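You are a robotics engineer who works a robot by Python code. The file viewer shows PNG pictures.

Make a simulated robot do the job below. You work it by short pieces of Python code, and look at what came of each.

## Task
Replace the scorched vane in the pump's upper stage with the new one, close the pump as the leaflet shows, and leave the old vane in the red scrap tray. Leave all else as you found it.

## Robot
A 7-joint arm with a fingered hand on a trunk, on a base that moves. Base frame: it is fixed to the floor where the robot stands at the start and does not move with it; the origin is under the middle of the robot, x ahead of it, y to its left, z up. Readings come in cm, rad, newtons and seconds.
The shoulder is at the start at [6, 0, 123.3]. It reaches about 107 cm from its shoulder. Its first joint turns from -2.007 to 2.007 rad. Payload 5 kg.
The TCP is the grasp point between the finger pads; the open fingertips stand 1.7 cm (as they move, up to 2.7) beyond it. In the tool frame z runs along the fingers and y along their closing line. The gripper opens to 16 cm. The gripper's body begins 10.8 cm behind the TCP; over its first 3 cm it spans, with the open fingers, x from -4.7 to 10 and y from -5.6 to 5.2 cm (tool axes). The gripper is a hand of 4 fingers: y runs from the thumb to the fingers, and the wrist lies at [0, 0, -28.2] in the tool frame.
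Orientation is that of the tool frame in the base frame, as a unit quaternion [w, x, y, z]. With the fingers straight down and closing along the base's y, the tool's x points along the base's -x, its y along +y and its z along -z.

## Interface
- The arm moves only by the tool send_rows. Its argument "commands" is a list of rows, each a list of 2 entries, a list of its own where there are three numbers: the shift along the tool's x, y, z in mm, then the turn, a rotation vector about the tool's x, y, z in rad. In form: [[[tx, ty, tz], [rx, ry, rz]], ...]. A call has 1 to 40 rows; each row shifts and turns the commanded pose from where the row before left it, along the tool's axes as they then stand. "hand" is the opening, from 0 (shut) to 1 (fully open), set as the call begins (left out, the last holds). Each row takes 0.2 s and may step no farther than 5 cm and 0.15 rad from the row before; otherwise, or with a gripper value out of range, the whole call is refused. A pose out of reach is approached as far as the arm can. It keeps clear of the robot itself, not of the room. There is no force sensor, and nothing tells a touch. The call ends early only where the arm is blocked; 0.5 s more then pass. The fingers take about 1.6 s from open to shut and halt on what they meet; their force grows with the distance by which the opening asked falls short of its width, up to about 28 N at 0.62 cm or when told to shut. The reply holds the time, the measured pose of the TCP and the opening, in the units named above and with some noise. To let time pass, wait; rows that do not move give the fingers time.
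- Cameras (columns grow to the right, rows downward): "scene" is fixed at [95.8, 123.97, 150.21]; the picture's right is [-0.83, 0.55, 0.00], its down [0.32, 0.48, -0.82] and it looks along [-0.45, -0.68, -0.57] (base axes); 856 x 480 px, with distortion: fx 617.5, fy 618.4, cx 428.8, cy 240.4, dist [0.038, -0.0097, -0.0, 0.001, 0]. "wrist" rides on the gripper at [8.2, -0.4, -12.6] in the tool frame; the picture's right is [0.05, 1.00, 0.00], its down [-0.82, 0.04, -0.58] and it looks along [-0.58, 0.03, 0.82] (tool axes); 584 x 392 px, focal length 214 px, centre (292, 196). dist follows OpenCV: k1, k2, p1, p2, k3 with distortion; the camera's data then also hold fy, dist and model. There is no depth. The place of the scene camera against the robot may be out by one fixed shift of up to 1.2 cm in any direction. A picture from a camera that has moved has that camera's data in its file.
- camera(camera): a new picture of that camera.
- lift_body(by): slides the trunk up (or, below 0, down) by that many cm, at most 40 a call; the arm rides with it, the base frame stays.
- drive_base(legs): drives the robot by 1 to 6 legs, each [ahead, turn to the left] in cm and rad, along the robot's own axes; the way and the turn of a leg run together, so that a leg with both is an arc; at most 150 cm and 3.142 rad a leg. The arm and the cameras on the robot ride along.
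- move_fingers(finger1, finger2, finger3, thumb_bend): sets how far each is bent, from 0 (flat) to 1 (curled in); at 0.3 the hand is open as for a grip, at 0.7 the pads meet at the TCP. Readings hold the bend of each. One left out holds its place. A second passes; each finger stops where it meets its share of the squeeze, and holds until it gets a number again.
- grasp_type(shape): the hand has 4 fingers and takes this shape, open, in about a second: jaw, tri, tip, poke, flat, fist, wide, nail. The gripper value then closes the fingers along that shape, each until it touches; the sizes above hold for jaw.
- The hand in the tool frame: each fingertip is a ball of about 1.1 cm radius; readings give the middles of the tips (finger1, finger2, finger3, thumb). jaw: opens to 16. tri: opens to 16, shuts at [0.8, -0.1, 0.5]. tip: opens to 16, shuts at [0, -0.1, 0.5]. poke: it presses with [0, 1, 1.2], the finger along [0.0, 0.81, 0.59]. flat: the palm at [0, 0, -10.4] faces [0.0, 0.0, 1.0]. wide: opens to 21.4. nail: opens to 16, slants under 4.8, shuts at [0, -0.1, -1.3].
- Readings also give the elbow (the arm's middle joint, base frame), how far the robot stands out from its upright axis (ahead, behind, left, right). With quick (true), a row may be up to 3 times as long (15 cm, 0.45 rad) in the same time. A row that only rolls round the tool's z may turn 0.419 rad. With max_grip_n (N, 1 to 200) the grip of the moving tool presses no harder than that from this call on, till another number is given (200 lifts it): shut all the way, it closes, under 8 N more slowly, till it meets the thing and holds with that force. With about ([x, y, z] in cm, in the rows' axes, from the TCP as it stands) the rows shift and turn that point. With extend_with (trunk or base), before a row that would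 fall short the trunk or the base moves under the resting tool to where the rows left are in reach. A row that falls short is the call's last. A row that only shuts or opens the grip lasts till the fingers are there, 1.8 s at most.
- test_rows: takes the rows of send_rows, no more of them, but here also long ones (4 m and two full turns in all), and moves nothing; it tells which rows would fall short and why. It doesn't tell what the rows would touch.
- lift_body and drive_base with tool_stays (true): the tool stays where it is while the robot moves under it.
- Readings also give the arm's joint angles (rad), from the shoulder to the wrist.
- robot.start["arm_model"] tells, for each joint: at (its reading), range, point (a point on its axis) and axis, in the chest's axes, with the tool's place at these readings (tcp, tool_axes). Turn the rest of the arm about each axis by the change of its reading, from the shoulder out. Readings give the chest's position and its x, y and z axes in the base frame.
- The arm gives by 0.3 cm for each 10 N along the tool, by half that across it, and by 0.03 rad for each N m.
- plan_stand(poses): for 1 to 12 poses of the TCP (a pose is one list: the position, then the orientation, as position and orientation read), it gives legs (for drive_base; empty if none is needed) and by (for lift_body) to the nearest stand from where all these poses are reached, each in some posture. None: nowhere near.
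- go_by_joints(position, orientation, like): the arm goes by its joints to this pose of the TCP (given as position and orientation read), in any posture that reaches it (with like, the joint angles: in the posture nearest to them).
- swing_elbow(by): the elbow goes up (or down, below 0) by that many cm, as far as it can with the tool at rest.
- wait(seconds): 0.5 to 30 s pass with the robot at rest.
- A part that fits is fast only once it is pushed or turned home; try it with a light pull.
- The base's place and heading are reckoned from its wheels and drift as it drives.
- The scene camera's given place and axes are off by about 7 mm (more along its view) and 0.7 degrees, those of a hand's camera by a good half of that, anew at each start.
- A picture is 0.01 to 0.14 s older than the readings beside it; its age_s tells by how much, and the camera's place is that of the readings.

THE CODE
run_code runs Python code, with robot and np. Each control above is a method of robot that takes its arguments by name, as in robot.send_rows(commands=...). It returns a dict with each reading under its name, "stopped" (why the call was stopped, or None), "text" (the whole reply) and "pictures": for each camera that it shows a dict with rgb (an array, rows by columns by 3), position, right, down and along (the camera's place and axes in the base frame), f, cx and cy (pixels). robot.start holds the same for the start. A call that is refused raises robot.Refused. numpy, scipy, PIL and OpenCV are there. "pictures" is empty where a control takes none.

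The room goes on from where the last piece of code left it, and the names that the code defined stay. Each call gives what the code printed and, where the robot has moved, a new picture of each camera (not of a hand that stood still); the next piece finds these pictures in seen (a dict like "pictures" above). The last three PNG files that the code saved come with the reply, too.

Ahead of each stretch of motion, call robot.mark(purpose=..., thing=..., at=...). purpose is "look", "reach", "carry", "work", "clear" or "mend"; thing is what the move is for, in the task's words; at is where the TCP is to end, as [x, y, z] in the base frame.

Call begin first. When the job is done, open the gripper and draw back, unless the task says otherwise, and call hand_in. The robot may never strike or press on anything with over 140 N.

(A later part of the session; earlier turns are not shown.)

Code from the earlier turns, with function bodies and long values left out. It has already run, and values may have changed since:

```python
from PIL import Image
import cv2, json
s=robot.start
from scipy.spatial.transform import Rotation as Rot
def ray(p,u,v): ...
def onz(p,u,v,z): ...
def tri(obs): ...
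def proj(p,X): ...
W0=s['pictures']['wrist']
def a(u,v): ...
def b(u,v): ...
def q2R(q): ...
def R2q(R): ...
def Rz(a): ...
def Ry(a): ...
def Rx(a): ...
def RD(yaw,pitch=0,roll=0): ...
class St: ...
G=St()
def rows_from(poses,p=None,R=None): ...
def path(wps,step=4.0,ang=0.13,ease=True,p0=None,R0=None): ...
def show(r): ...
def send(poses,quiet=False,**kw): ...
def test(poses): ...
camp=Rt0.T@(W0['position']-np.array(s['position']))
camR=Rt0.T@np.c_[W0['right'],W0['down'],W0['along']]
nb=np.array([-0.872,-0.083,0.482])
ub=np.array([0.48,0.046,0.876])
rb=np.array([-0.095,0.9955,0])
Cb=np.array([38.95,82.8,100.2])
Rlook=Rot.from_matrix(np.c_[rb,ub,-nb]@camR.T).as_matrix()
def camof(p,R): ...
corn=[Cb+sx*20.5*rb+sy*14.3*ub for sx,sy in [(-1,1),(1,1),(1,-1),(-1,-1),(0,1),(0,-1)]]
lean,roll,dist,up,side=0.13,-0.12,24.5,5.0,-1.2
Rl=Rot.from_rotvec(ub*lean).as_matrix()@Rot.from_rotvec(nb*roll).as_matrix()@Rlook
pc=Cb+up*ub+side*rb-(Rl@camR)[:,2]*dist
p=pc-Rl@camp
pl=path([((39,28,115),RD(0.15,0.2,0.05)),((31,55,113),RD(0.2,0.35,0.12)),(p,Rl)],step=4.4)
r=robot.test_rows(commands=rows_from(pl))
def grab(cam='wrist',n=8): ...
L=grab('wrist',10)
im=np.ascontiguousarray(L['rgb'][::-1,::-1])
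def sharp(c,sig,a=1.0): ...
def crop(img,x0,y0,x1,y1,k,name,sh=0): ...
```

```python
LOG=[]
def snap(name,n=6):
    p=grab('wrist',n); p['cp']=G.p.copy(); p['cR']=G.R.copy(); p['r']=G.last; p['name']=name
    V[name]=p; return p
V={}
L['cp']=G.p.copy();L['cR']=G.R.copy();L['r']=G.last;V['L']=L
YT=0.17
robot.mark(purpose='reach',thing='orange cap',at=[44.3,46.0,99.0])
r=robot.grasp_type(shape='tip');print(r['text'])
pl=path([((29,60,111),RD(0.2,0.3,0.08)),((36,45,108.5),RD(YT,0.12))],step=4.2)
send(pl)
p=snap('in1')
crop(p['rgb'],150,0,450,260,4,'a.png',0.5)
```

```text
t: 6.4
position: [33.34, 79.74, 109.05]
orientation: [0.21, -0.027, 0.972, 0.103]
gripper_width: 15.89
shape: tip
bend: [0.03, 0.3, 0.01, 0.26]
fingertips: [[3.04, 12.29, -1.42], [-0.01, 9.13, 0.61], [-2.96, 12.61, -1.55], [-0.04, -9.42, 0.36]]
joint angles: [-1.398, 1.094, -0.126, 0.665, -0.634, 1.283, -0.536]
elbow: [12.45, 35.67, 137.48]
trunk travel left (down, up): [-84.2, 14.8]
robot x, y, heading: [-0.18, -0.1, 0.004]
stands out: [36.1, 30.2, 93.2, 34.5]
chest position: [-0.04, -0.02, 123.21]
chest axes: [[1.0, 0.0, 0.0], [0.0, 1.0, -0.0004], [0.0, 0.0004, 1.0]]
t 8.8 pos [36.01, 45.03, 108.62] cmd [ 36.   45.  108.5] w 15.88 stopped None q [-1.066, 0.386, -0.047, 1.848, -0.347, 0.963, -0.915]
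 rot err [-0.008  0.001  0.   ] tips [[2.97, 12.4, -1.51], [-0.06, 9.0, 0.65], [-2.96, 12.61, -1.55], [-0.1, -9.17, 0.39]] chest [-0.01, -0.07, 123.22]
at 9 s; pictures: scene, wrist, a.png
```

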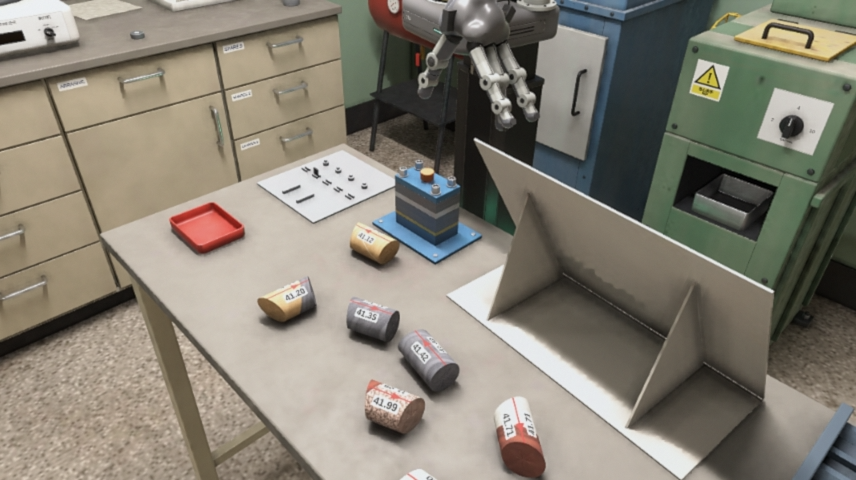

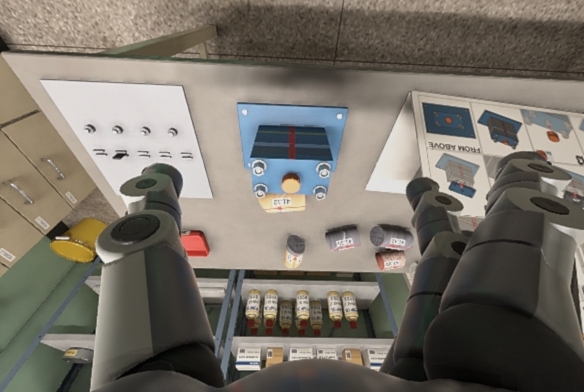

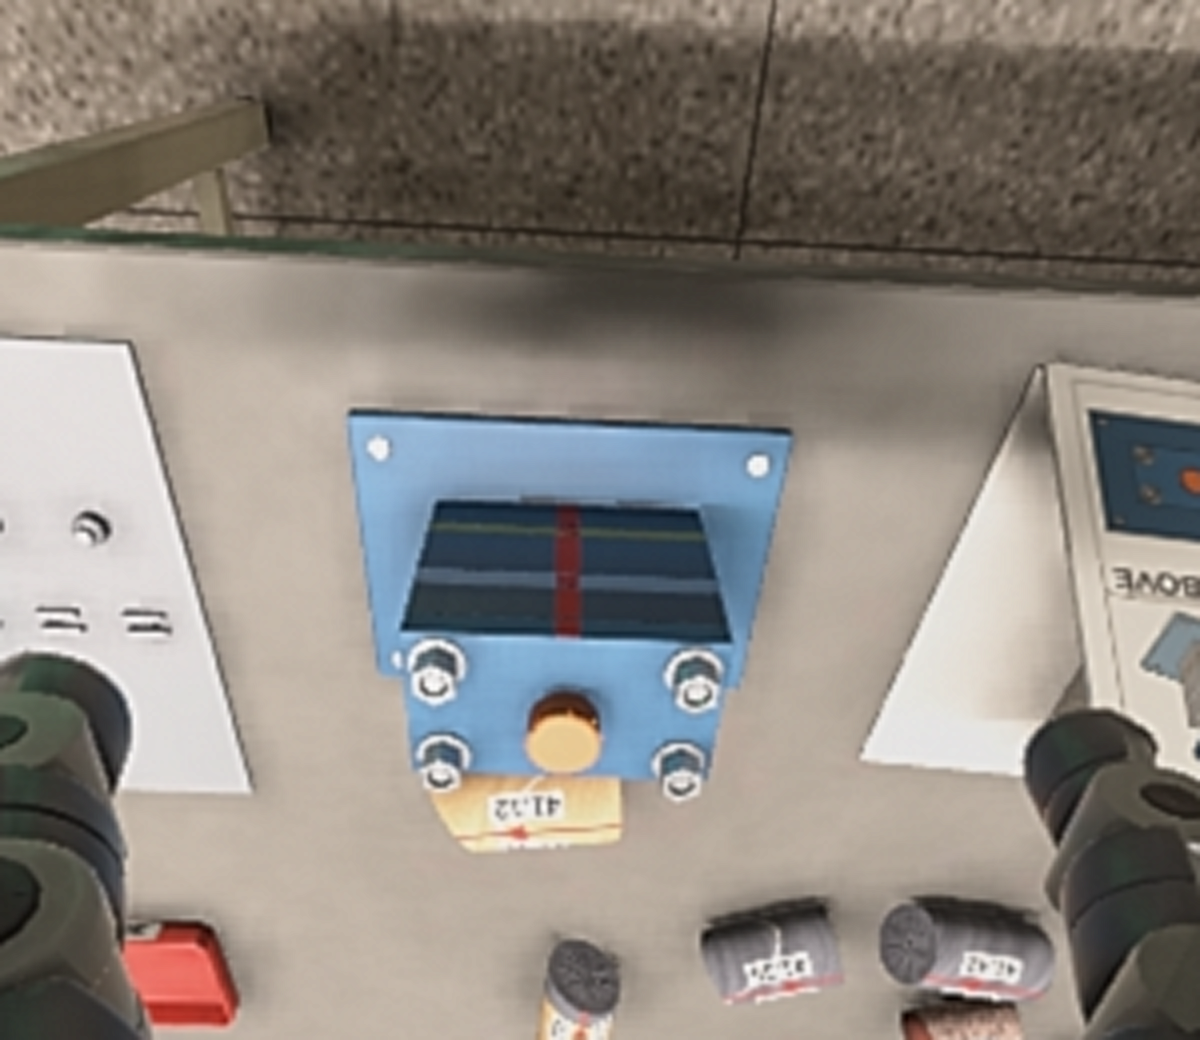

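```python
def zoom(p,x0,y0,x1,y1,k,name,pts=None,sh=0.6,gam=1.0,grid=10):
    src=p['rgbf'] if 'rgbf' in p else p['rgb'].astype(np.float32)
    c=cv2.resize(src[y0:y1,x0:x1],None,fx=k,fy=k,interpolation=cv2.INTER_CUBIC)
    if sh: c=c*(1+sh)-sh*cv2.GaussianBlur(c,(0,0),k*1.0)
    c=(255*(np.clip(c,0,255)/255)**gam).astype(np.uint8).copy()
    if grid:
        for u in range((x0//grid+1)*grid,x1,grid):
            X=int((u-x0+.5)*k);cv2.line(c,(X,0),(X,8),(255,255,0),1);cv2.putText(c,str(u),(X-14,22),0,0.45,(255,255,0),1)
        for v in range((y0//grid+1)*grid,y1,grid):
            Y=int((v-y0+.5)*k);cv2.line(c,(0,Y),(8,Y),(255,255,0),1);cv2.putText(c,str(v),(10,Y+5),0,0.45,(255,255,0),1)
    if pts is not None:
        for q in pts:
            col=(0,255,0) if len(q)==2 else q[2]
            cv2.circle(c,(int(round(((q[0]-x0+.5)*k-.5)*16)),int(round(((q[1]-y0+.5)*k-.5)*16))),24,col,-1,cv2.LINE_AA,4)
    Image.fromarray(c).save(name)
    Z[name]=(x0,y0,k)
Z={}
def px(name,X,Y):
    x0,y0,k=Z[name]; return (x0+(X+.5)/k-.5,y0+(Y+.5)/k-.5)
SC=grab('scene',10)
zoom(V['in1'],232,95,356,205,10,'a.png')
zoom(SC,365,150,490,270,10,'b.png')
zoom(V['in1'],35,70,220,205,7,'c.png')
```

```text
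at 9 s; pictures: a.png, b.png, c.png
```

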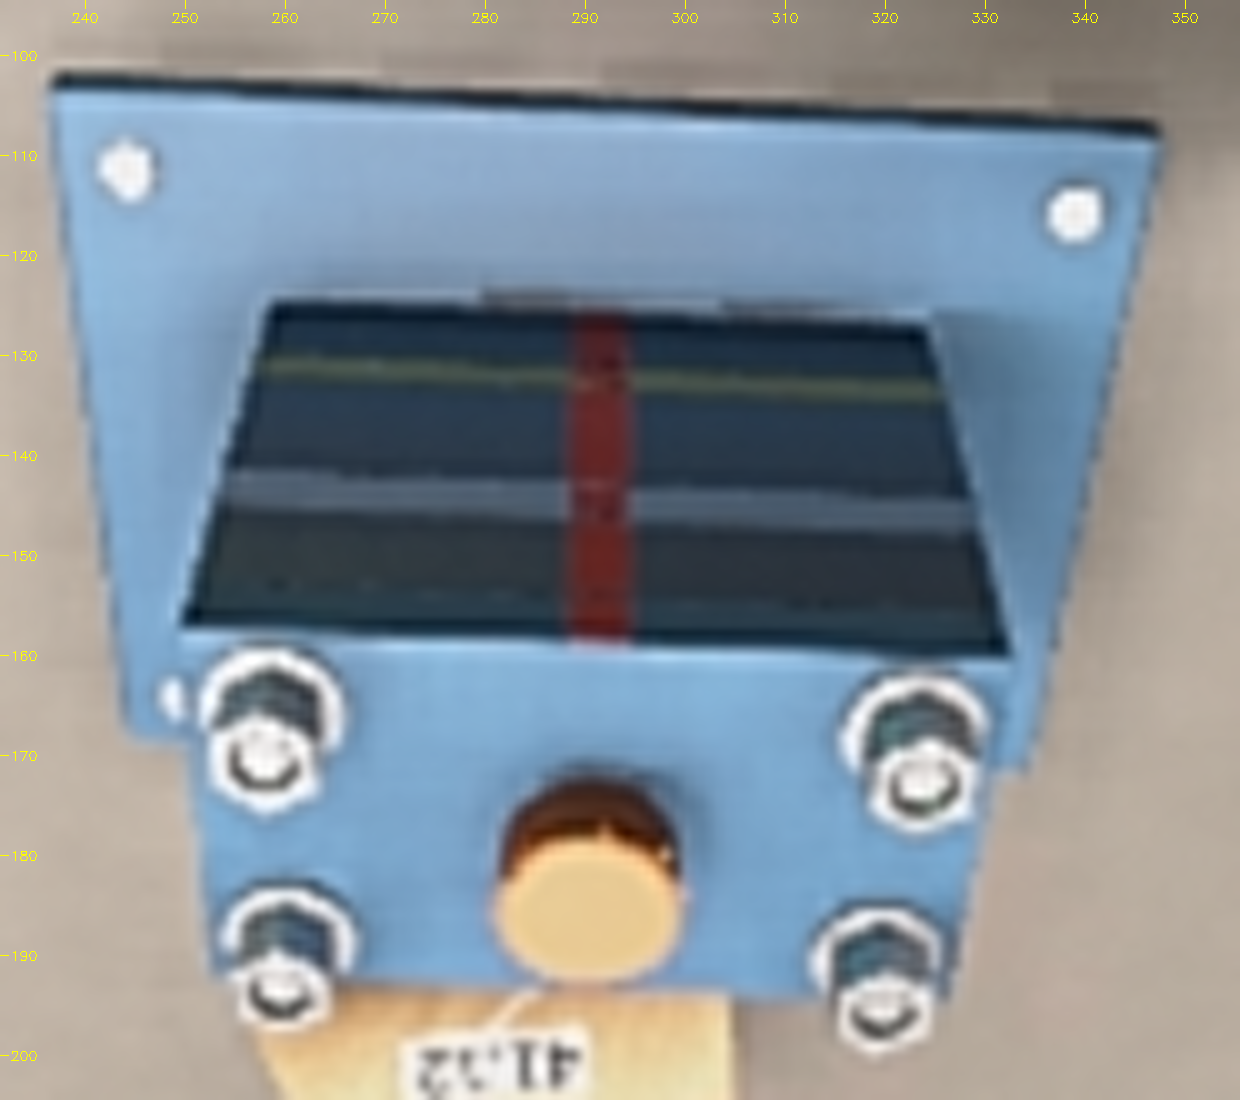

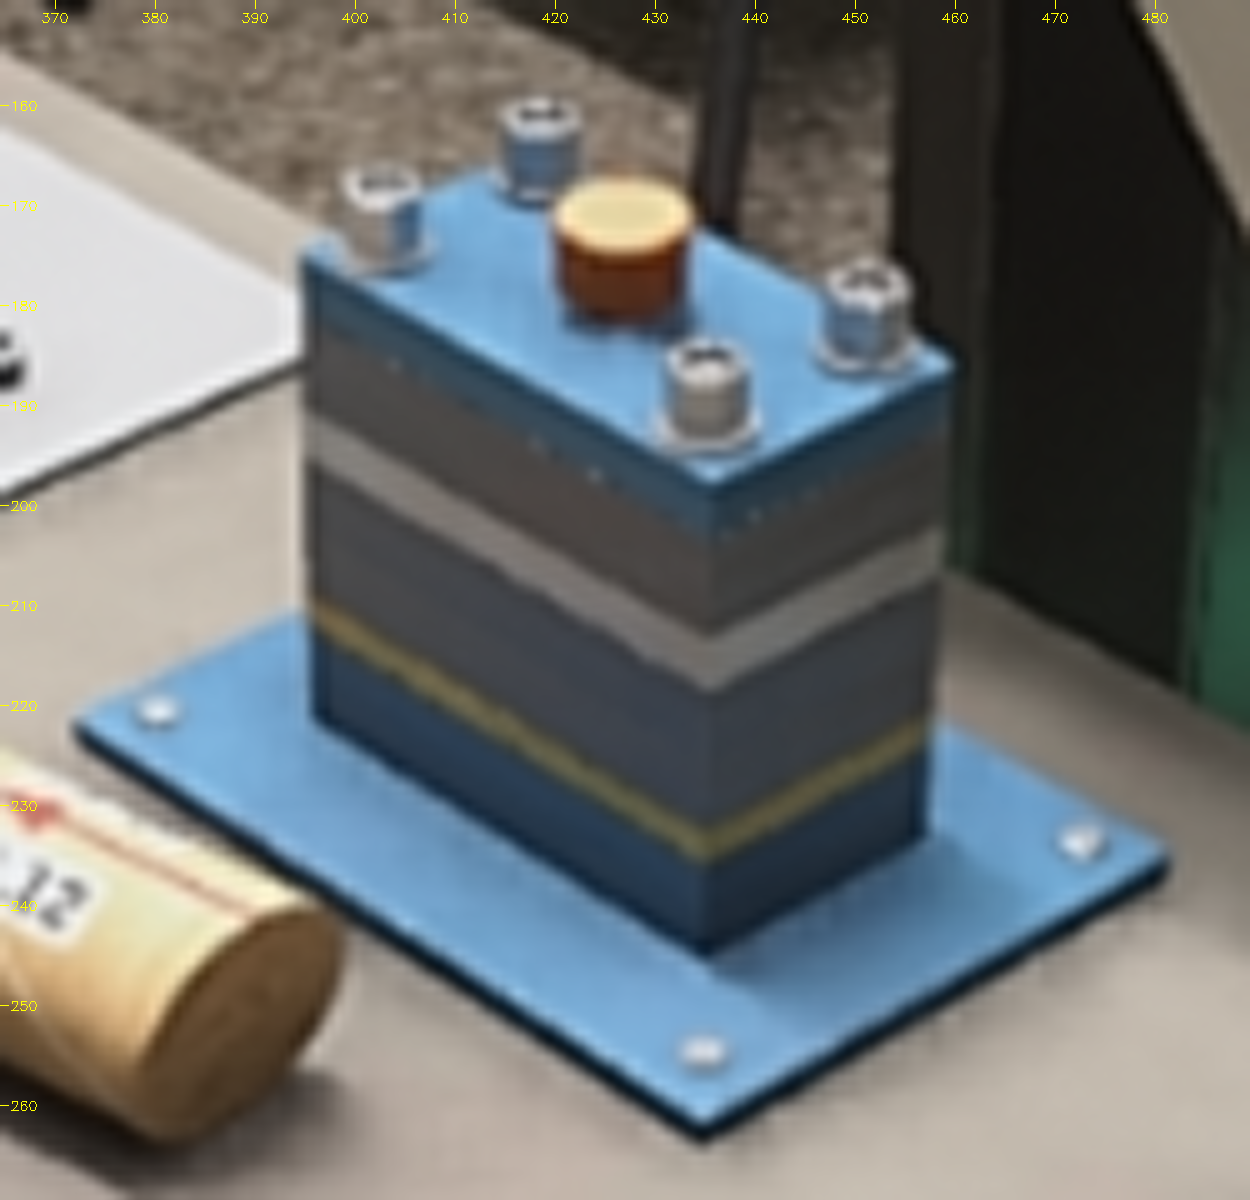

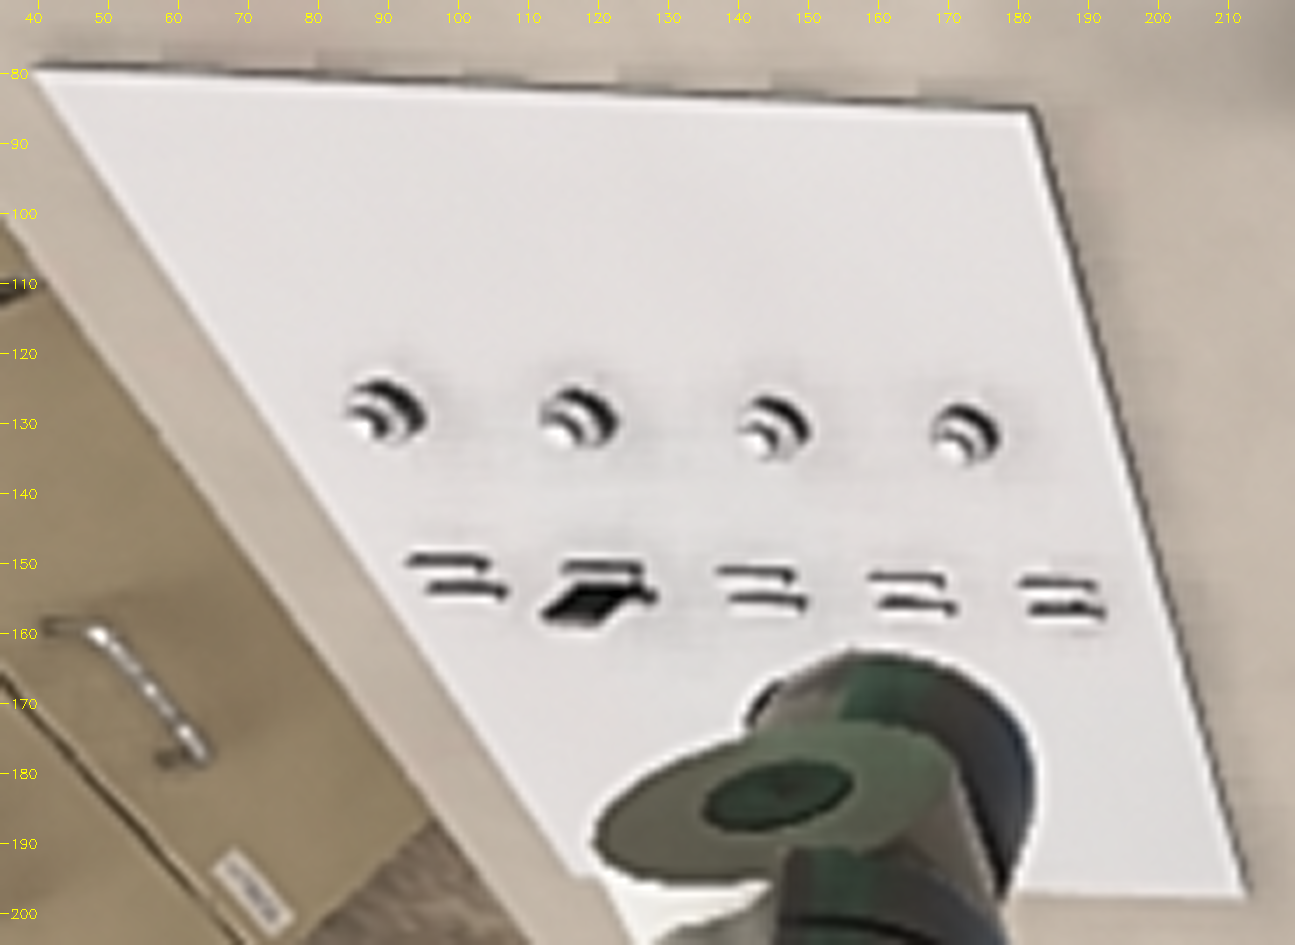

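```python
for k,p in V.items():
    r=p['r'];R=q2R(r['orientation'])
    print(k,R.T@(p['position']-np.array(r['position'])),(R.T@np.c_[p['right'],p['down'],p['along']]).ravel())
V['W0']=dict(W0);V['W0']['r']=s;V['W0']['name']='W0'
OBS={'in1':{},'S':{},'W0':{}}
def add(view,zn,d):
    OBS.setdefault(view,{})
    for k,(X,Y) in d.items(): OBS[view][k]=px(zn,X,Y)
add('in1','a.png',dict(plNR=(53,92),plNL=(1160,140),plFR=(128,738),plFL=(1028,772),bNR=(127,173),bNL=(1075,214),cNR=(183,628),cNL=(1010,659),cFR=(213,977),cFL=(950,1000),bbNR=(273,302),bbNL=(930,325),nNR=(266,765),nNL=(923,786),nFR=(282,993),nFL=(882,1015),cap=(589,911)))
add('S','b.png',dict(plFL=(704,1125),plFR=(74,722),plNL=(1170,858),bFR=(158,710),bFL=(704,1051),bNL=(1081,841),cFL=(712,483),cFR=(303,254),cNL=(953,365),bbFL=(708,957),bbFR=(314,714),bbNL=(926,836),nFR=(381,186),nNR=(541,116),nFL=(707,358),nNL=(868,281),cap=(623,215)))
add('in1','c.png',dict(mNR=(33,70),mNL=(1032,113),mFL=(1247,897)))
for k,x in dict(mNR=a(513,100),mFR=a(86,263),mFL=a(368,461)).items(): OBS['S'][k]=x[1:]
for k,x in dict(mNR=b(150,110),mFR=b(120,661),mNL=b(752,13),plFR=b(803,417),plNR=b(972,52),bNR=b(997,86),bFR=b(847,386),bbFR=b(932,325)).items(): OBS['W0'][k]=x[1:]
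from scipy.optimize import least_squares
def corrcam(p,dp,dr):
    M=np.c_[p['right'],p['down'],p['along']]
    u,_,vt=np.linalg.svd(M);M=u@vt
    M2=M@Rot.from_rotvec(dr).as_matrix()
    q={k:p[k] for k in p if k in('f','cx','cy','fy','dist','rgb','rgbf')}
    q.update(position=np.array(p['position'])+M@dp,right=M2[:,0],down=M2[:,1],along=M2[:,2]);return q
CAL=dict(w=np.zeros(6),s=np.zeros(6),v={})
def cam(name,per=True):
    if name=='S': return corrcam(SC,CAL['s'][:3],CAL['s'][3:])
    c=corrcam(V[name],CAL['w'][:3],CAL['w'][3:])
    if per and name in CAL['v']: c=corrcam(c,CAL['v'][name][:3],CAL['v'][name][3:])
    return c
def ba(verbose=True):
    names=sorted({k for v in OBS.values() for k in v}); names=[n for n in names if sum(n in v for v in OBS.values())>1]
    views=[v for v in OBS if v!='S']
    X0=[tri([(cam(v),*OBS[v][n]) for v in OBS if n in OBS[v]])[0] for n in names]
    def unpack(x):
        CAL['w']=x[:6];CAL['s']=x[6:12]
        CAL['v']={v:x[12+6*i:18+6*i] for i,v in enumerate(views)}
        return dict(zip(names,x[12+6*len(views):].reshape(-1,3)))
    def f(x):
        P=unpack(x);res=[x[:3]/0.3,x[3:6]/0.006,x[6:9]/0.9,x[9:12]/0.012]
        for v in views:
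            sc_=3 if v=='W0' else 1
            res+= [CAL['v'][v][:3]/0.04/sc_,CAL['v'][v][3:]/0.0012/sc_]
        for v in OBS:
            c=cam(v)
            for n,uv in OBS[v].items():
                if n in P: res.append((proj(c,P[n])-uv)/0.3)
        return np.concatenate(res)
    x0=np.r_[CAL['w'],CAL['s'],np.zeros(6*len(views)),np.ravel(X0)]
    sol=least_squares(f,x0,x_scale='jac',loss='soft_l1',f_scale=2);P=unpack(sol.x)
    sd=np.sqrt(np.diag(np.linalg.inv(sol.jac.T@sol.jac)))
    print('w',CAL['w'],'+-',sd[:6],'\ns',CAL['s'],'cost',sol.cost)
    if verbose:
        for n in names: print(n,P[n],{v:(proj(cam(v),P[n])-OBS[v][n]).round(1).tolist() for v in OBS if n in OBS[v]})
    return P
P=ba()
```

```text
L [  8.101  -0.458 -12.517] [ 0.053 -0.816 -0.576  0.999  0.044  0.03   0.001 -0.576  0.817]
in1 [  8.172  -0.649 -12.465] [ 0.053 -0.815 -0.577  0.999  0.042  0.031 -0.001 -0.578  0.816]
w [-0.058 -0.016  0.063  0.002 -0.007 -0.001] +- [0.282 0.285 0.29  0.005 0.004 0.003] 
s [ 0.552 -0.318 -0.425 -0.008  0.002 -0.009] cost 8.155202912496396
bFR [49.789 39.69  87.047] {'S': [-0.1, 0.0], 'W0': [0.0, -0.0]}
bNL [37.84  52.433 87.061] {'in1': [-0.1, 0.0], 'S': [0.1, 0.0]}
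bNR [40.408 38.079 87.025] {'in1': [-0.0, -0.1], 'W0': [0.0, 0.1]}
bbFR [47.488 41.397 87.068] {'S': [-0.4, 0.1], 'W0': [0.1, -0.2]}
bbNL [40.067 50.801 87.041] {'in1': [-0.2, 0.1], 'S': [0.3, 0.1]}
cFL [45.674 51.857 96.901] {'in1': [-0.1, 0.1], 'S': [0.1, 0.0]}
cFR [47.5   41.492 96.924] {'in1': [0.2, -0.2], 'S': [-0.3, -0.2]}
cNL [40.023 50.769 96.865] {'in1': [0.1, -0.1], 'S': [-0.2, -0.1]}
cap [43.738 46.14  98.718] {'in1': [-0.0, 0.0], 'S': [0.0, 0.0]}
mFL [60.226 32.823 86.659] {'in1': [-0.0, 0.0], 'S': [0.0, 0.0]}
mFR [63.748 13.252 86.662] {'S': [0.0, 0.0], 'W0': [-0.0, 0.0]}
mNL [38.872 28.964 86.417] {'in1': [0.0, 0.1], 'W0': [-0.0, -0.1]}
mNR [42.381  9.407 86.576] {'in1': [-0.0, 0.0], 'S': [-0.1, 0.1], 'W0': [0.0, -0.0]}
nFL [44.902 50.465 98.381] {'in1': [0.0, -0.0], 'S': [-0.0, -0.0]}
nFR [46.363 42.461 98.336] {'in1': [-0.1, 0.1], 'S': [0.1, 0.1]}
nNL [41.142 49.803 98.384] {'in1': [0.0, -0.0], 'S': [-0.0, -0.0]}
nNR [42.64  41.826 98.364] {'in1': [-0.1, 0.1], 'S': [0.1, 0.1]}
plFL [48.119 55.485 86.821] {'in1': [0.0, -0.0], 'S': [-0.0, -0.0]}
plFR [51.065 38.884 86.858] {'in1': [0.3, 0.1], 'S': [0.2, -0.3], 'W0': [-0.2, 0.0]}
plNL [36.567 53.387 86.772] {'in1': [0.0, -0.0], 'S': [-0.1, -0.0]}
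plNR [39.553 36.854 86.696] {'in1': [-0.0, -0.2], 'W0': [0.1, 0.2]}
at 9 s; pictures: none, as the robot has not moved
```

```python
rr=robot.camera(camera='wrist');print({k:v for k,v in rr.items() if k not in('pictures','text')})
YP=0.182
Y0=YP-np.pi/2
pl=path([((43.7,46.1,103.0),RD(Y0))],step=4,ang=0.14)
send(pl,hand=0.30)
p=snap('cap1')
zoom(p,215,110,375,260,8,'a.png')
S1=grab('scene',6);zoom(S1,330,40,540,250,5,'b.png')
```

```text
{'stopped': None, 'taken': ''}
t 11.7 pos [43.63, 46.28, 103.09] cmd [ 43.7  46.1 103. ] w 4.67 stopped None q [-1.15, 0.661, -0.363, 1.597, -0.024, 1.094, 0.215]
 rot err [ 0.    -0.003 -0.002] tips [[2.99, 12.31, -1.22], [0.04, 3.36, 0.64], [-2.98, 12.27, -1.52], [-0.02, -3.71, 0.5]] chest [-0.03, -0.04, 123.25]
at 12 s; pictures: scene, wrist, a.png, b.png
```

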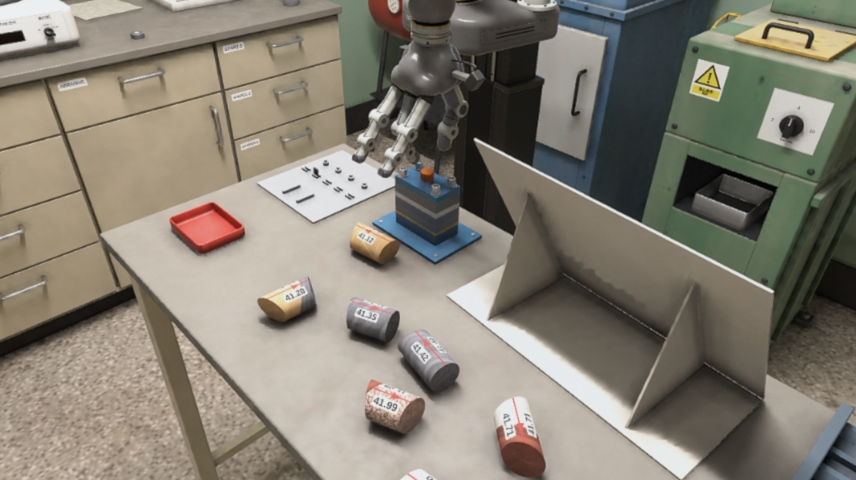

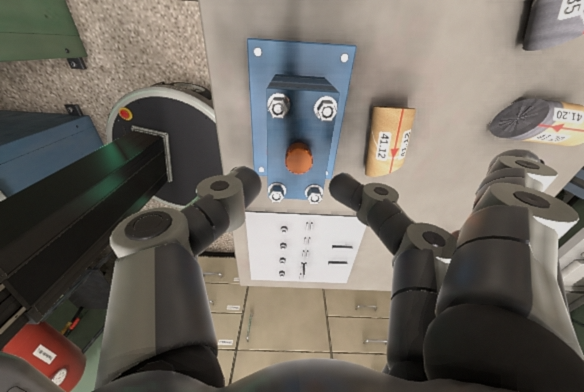

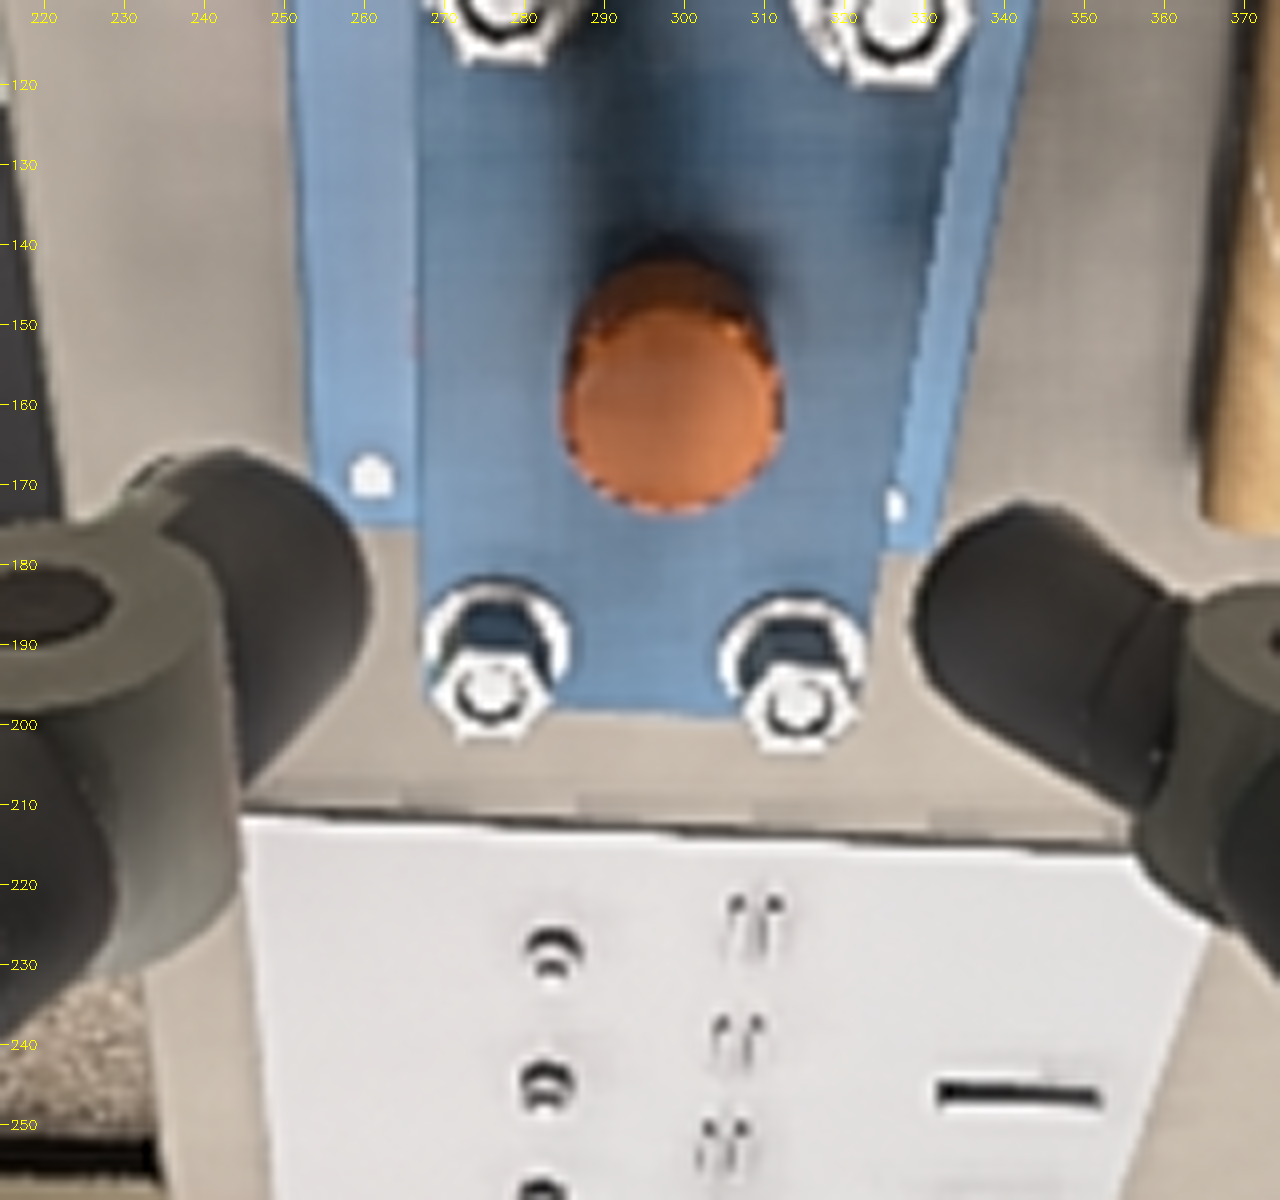

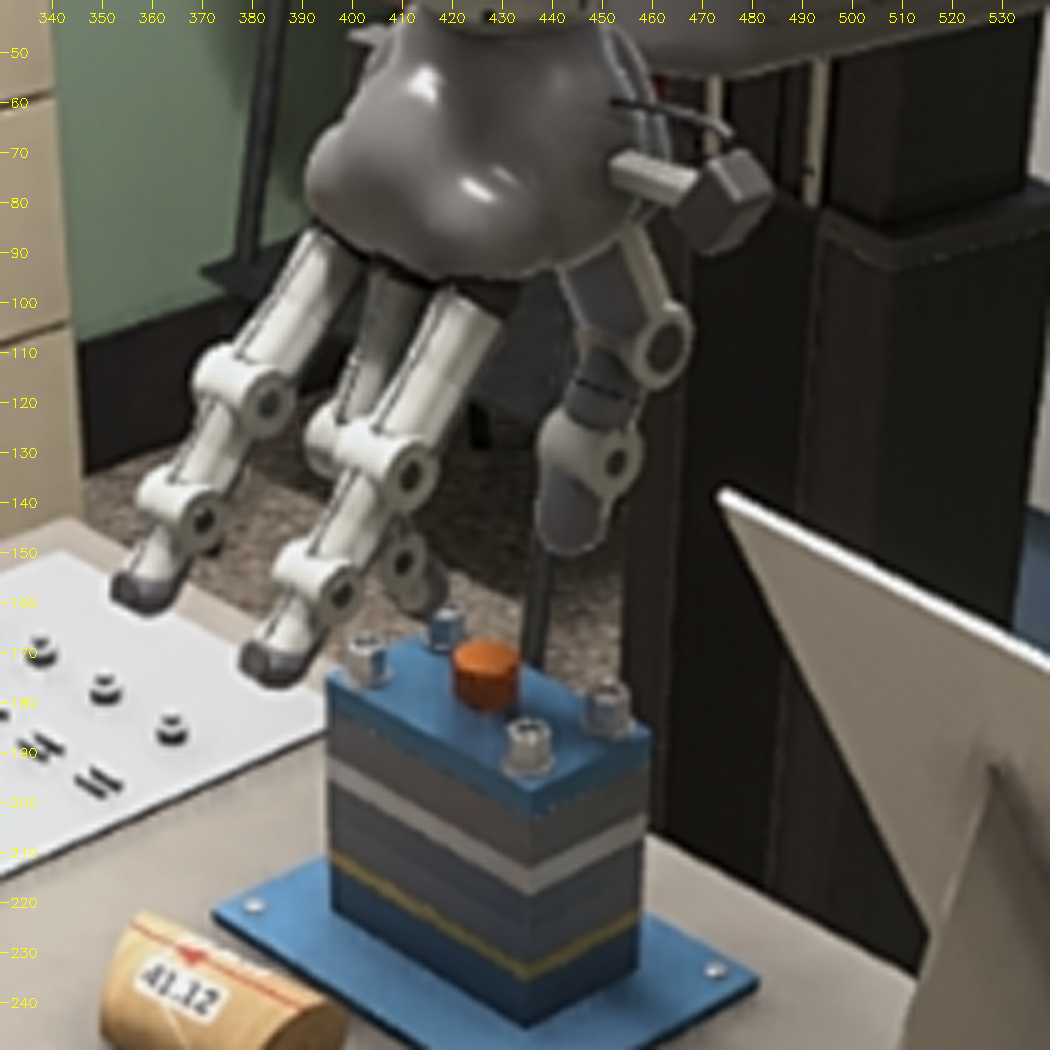

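```python
add('cap1','a.png',dict(nNR=(491,697),nFR=(800,709),cap=(672,411),bNR=(370,477),mNL=(243,817)))
zoom(p,238,30,366,130,10,'a.png')
zoom(p,238,200,380,295,9,'b.png')
```

```text
at 12 s; pictures: a.png, b.png
```

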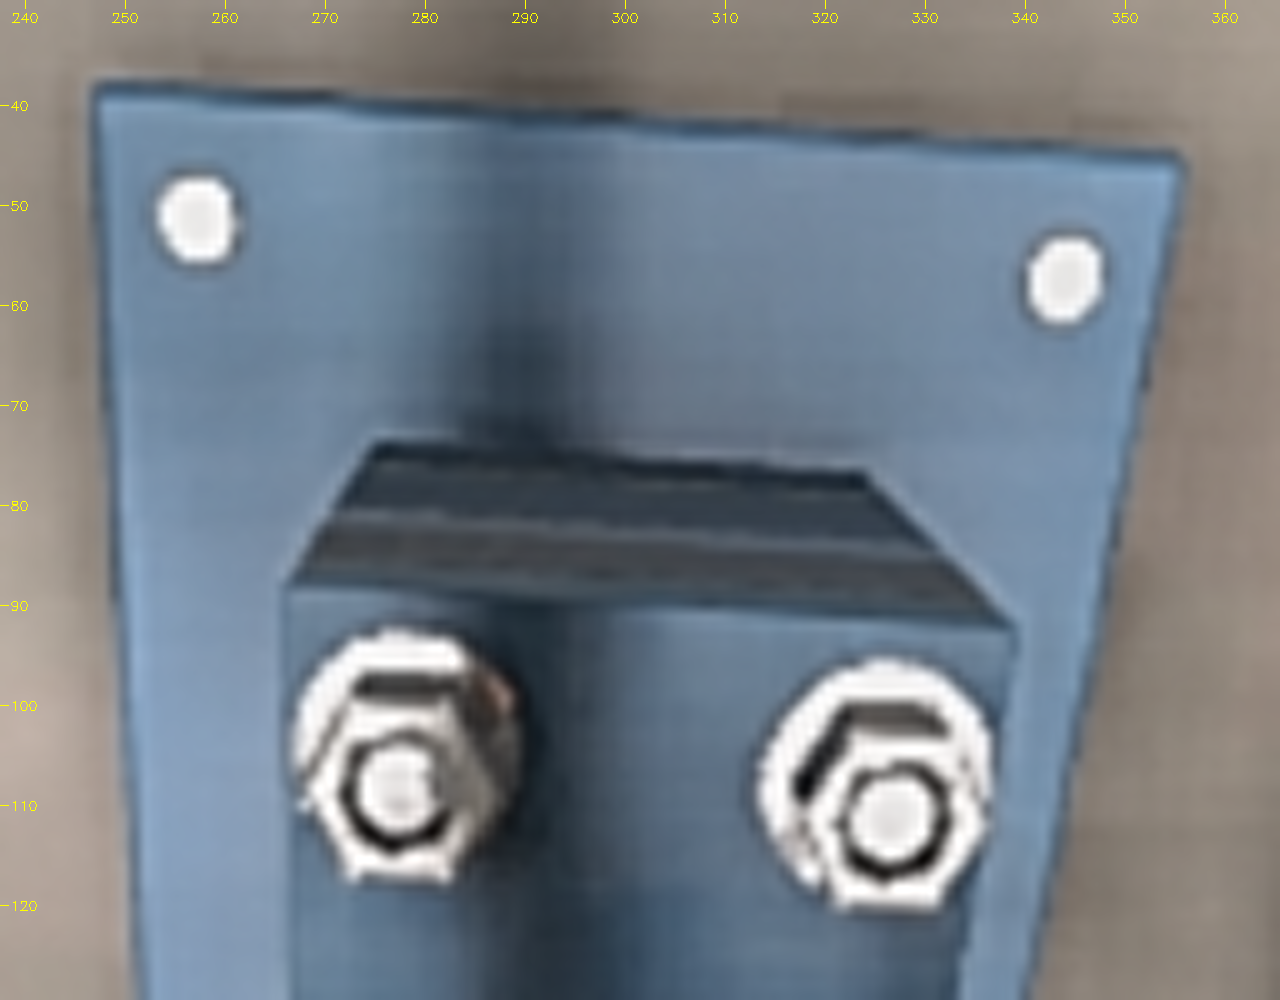

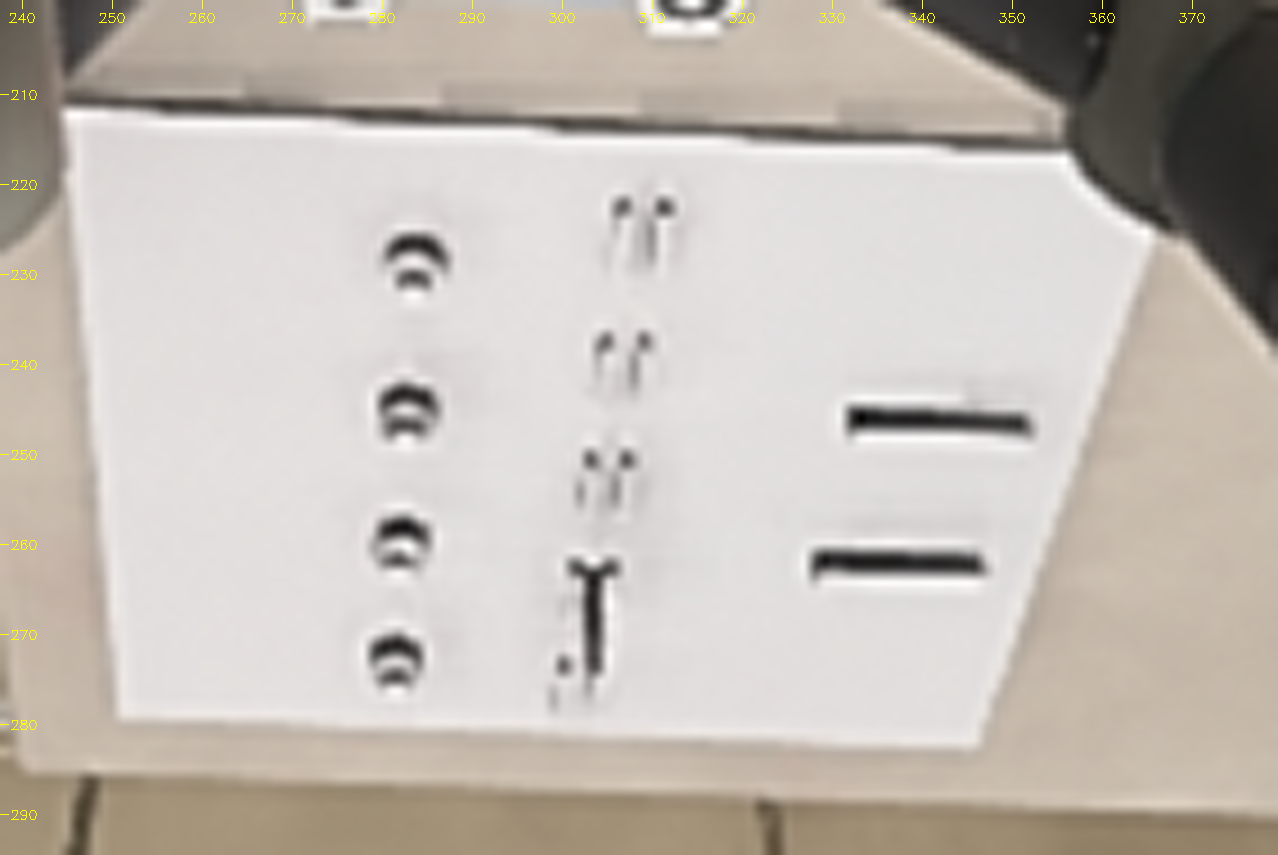

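```python
add('cap1','a.png',dict(plNL=(91,97),plFL=(1187,166),bNL=(198,220),bFL=(1065,279),cNL=(284,588),cFL=(1018,630),bbNL=(376,441),bbFL=(866,473),nNL=(398,790),nFL=(893,821)))
add('cap1','b.png',dict(mNR=(118,716),mFR=(978,748)))
del OBS['cap1']['mNL']
P=ba()
for k,p in V.items():
    r=p['r'];R=q2R(r['orientation'])
    print(k,R.T@(p['position']-np.array(r['position'])),(R.T@np.c_[p['right'],p['down'],p['along']]).ravel())
```

```text
w [-0.163  0.127  0.16   0.004 -0.005  0.   ] +- [0.074 0.194 0.241 0.002 0.002 0.003] 
s [ 0.173 -0.093 -0.515 -0.007  0.005 -0.013] cost 20.920205891386278
bFL [47.359 54.176 87.17 ] {'S': [0.1, 0.0], 'cap1': [0.0, 0.0]}
bFR [49.92  39.726 87.012] {'S': [0.0, -0.0], 'W0': [-0.0, 0.0]}
bNL [37.935 52.471 87.081] {'in1': [0.1, -0.0], 'S': [0.4, -0.0], 'cap1': [0.2, 0.2]}
bNR [40.506 38.102 87.002] {'in1': [0.1, -0.2], 'W0': [0.0, -0.0], 'cap1': [0.3, 0.2]}
bbFL [45.794 51.875 87.17 ] {'S': [-0.2, -0.1], 'cap1': [-0.1, -0.1]}
bbFR [47.613 41.431 87.043] {'S': [-0.2, 0.1], 'W0': [0.1, -0.1]}
bbNL [40.206 50.838 87.035] {'in1': [-0.1, 0.3], 'S': [0.4, 0.2], 'cap1': [-0.1, 0.1]}
cFL [45.854 51.822 96.882] {'in1': [-0.4, 0.1], 'S': [-0.0, -0.0], 'cap1': [-0.1, -0.2]}
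cFR [47.67  41.476 96.875] {'in1': [0.2, -0.2], 'S': [-0.3, -0.2]}
cNL [40.171 50.758 96.864] {'in1': [0.1, -0.1], 'S': [-0.1, -0.1], 'cap1': [0.0, -0.0]}
cap [43.94  46.143 98.674] {'in1': [0.0, 0.2], 'S': [-0.0, 0.2], 'cap1': [-0.1, 0.0]}
mFL [60.368 32.828 86.556] {'in1': [0.0, -0.0], 'S': [-0.0, -0.0]}
mFR [63.936 13.292 86.532] {'S': [-0.2, 0.1], 'W0': [0.1, 0.1], 'cap1': [-0.3, 0.0]}
mNL [38.982 28.971 86.399] {'in1': [0.0, 0.1], 'W0': [-0.0, -0.1]}
mNR [42.492  9.4   86.491] {'in1': [-0.0, -0.1], 'S': [0.0, 0.1], 'W0': [0.1, -0.1], 'cap1': [0.3, 0.1]}
nFL [45.075 50.489 98.347] {'in1': [0.2, -0.0], 'S': [0.1, 0.1], 'cap1': [0.0, 0.2]}
nFR [46.538 42.443 98.293] {'in1': [-0.1, 0.1], 'S': [0.2, 0.1], 'cap1': [-0.0, -0.0]}
nNL [41.341 49.83  98.345] {'in1': [0.1, 0.2], 'S': [0.0, 0.3], 'cap1': [-0.1, 0.1]}
nNR [42.798 41.791 98.351] {'in1': [-0.2, 0.1], 'S': [0.1, -0.1], 'cap1': [0.0, -0.2]}
plFL [48.309 55.484 86.807] {'in1': [-0.2, 0.2], 'S': [-0.3, -0.0], 'cap1': [-0.3, -0.3]}
plFR [51.191 38.906 86.82 ] {'in1': [0.4, 0.1], 'S': [0.3, -0.4], 'W0': [-0.3, 0.0]}
plNL [36.633 53.327 86.813] {'in1': [-0.3, -0.4], 'S': [-0.0, -0.4], 'cap1': [0.3, -0.3]}
plNR [39.663 36.861 86.695] {'in1': [-0.0, -0.2], 'W0': [0.1, 0.2]}
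L [  8.101  -0.458 -12.517] [ 0.053 -0.816 -0.576  0.999  0.044  0.03   0.001 -0.576  0.817]
in1 [  8.172  -0.649 -12.465] [ 0.053 -0.815 -0.577  0.999  0.042  0.031 -0.001 -0.578  0.816]
W0 [  8.29   -0.555 -12.409] [ 0.053 -0.815 -0.577  0.999  0.042  0.032 -0.002 -0.578  0.816]
cap1 [  8.059  -0.479 -12.453] [ 0.052 -0.816 -0.575  0.999  0.042  0.031 -0.001 -0.576  0.817]
at 12 s; pictures: none, as the robot has not moved
```

```python
def handeye():
    ps=[];Rs=[]
    for k,p in V.items():
        r=p['r'];R=q2R(r['orientation'])
        ps.append(R.T@(p['position']-np.array(r['position'])));Rs.append(R.T@np.c_[p['right'],p['down'],p['along']])
    return np.mean(ps,0),Rot.from_matrix(np.array(Rs)).mean().as_matrix(),np.std(ps,0)
camp,camR,sd=handeye();print(camp,sd)
def tcpof(name):
    p=V[name];M=Rot.from_matrix(np.c_[p['right'],p['down'],p['along']]).as_matrix();R=M@camR.T
    return p['position']-R@camp,R
def circ(c,r,n=(0,0,1),N=24):
    n=np.array(n,float);n/=np.linalg.norm(n);a=np.cross(n,[1,0.1,0.01]);a/=np.linalg.norm(a);b=np.cross(n,a)
    return [np.array(c)+r*(a*np.cos(t)+b*np.sin(t)) for t in np.linspace(0,2*np.pi,N,endpoint=False)]
def tipsil(name,r=1.1,idx=(1,3)):
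    c=cam(name,False);t,R=tcpof(name);out=[]
    for i in idx:
        X=t+R@np.array(V[name]['r']['fingertips'][i])
        out+=[proj(c,x) for x in circ(X,r,X-c['position'])]
    return out
c=cam('cap1')
pts=tipsil('cap1')+[proj(c,x) for x in circ(P['cap'],1.2)]+[proj(c,x) for n in ('nNR','nFR') for x in circ(P[n],0.75,N=12)]
zoom(V['cap1'],215,130,375,230,8,'a.png',pts,gam=0.7)
print(tcpof('cap1')[0],tcpof('in1')[0],tcpof('L')[0],tcpof('W0')[0])
```

```text
[  8.155  -0.535 -12.461] [0.088 0.075 0.039]
[ 43.696  46.21  103.072] [ 36.021  44.921 108.629] [ 33.365  79.74  109.093] [ 53.111  -0.263 112.719]
at 12 s; pictures: a.png
```

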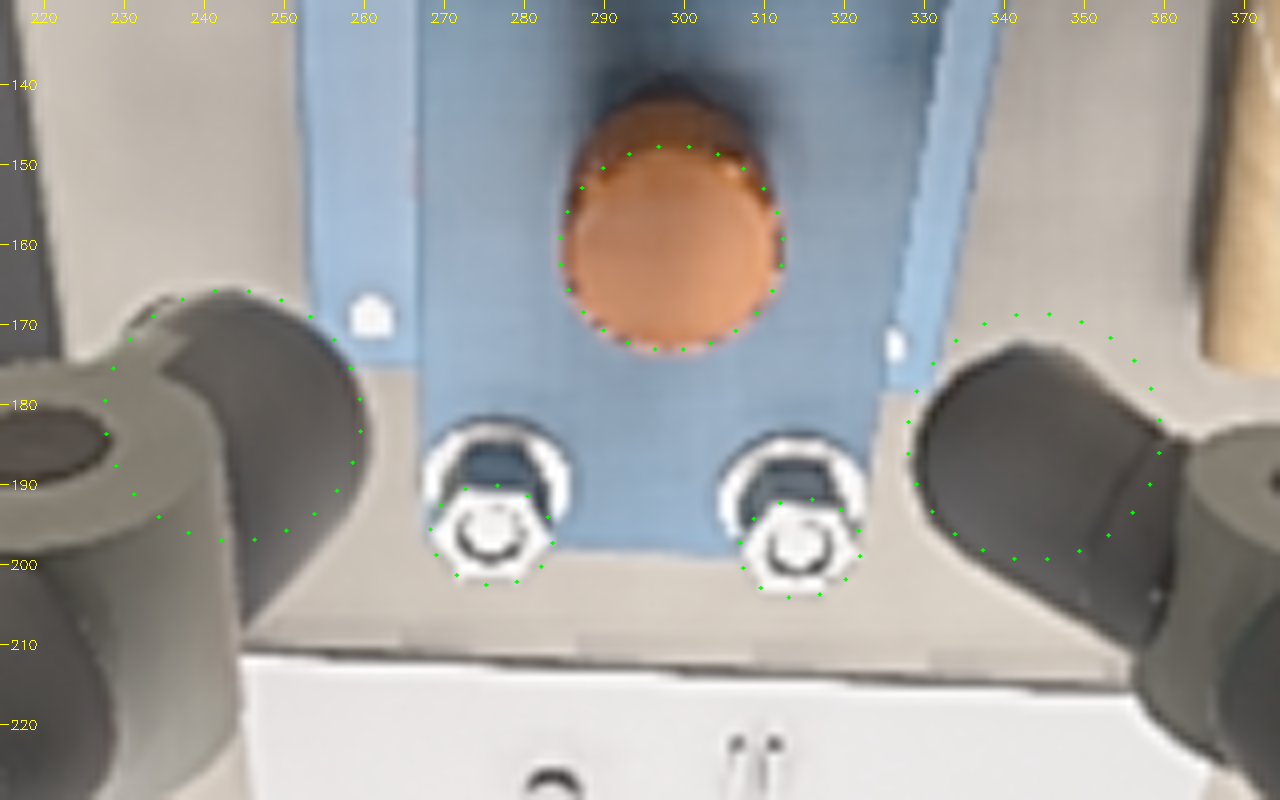

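```python
PIN=np.array([0,-0.1,0.55]);OFF=np.array([0.0,0.08,0.09])
def tp(X,R,pin=None): return np.array(X,float)-R@(PIN if pin is None else pin)-OFF
def still(n=1): return [(G.p.copy(),G.R)]*n
def grip(h,N=None,quiet=False):
    kw={} if N is None else dict(max_grip_n=N)
    return send(still(1),hand=h,quiet=quiet,**kw)
R=RD(Y0)
send(path([(tp([43.94,46.14,98.22],R),R)],step=1.5),hand=0.22)
p=snap('cap2');zoom(p,235,130,355,230,8,'a.png',tipsil('cap2'),gam=0.7)
r=grip(0,15)
p=snap('cap3');zoom(p,235,130,355,230,8,'b.png',tipsil('cap3'),gam=0.7)
print(tcpof('cap2')[0],tcpof('cap3')[0])
```

```text
t 12.8 pos [44.08, 46.1, 98.6] cmd [44.038 46.078 98.68 ] w 3.64 stopped None q [-1.124, 0.73, -0.337, 1.604, 0.023, 1.005, 0.22]
 rot err [-0.001 -0.004 -0.005] tips [[2.97, 12.01, -1.0], [0.02, 2.84, 0.57], [-3.0, 12.47, -1.45], [-0.06, -2.98, 0.37]] chest [-0.04, -0.05, 123.25]
t 14.3 pos [44.12, 46.11, 98.62] cmd [44.038 46.078 98.68 ] w 2.09 stopped None q [-1.124, 0.73, -0.337, 1.606, 0.024, 1.002, 0.22]
 rot err [-0.003 -0.003 -0.005] tips [[3.0, 11.18, -0.38], [0.02, 1.78, 0.6], [-2.98, 11.29, -0.58], [0.02, -2.34, 0.37]] chest [-0.03, -0.05, 123.25]
[44.213 46.061 98.691] [44.154 46.036 98.681]
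at 14 s; pictures: scene, wrist, a.png, b.png
```

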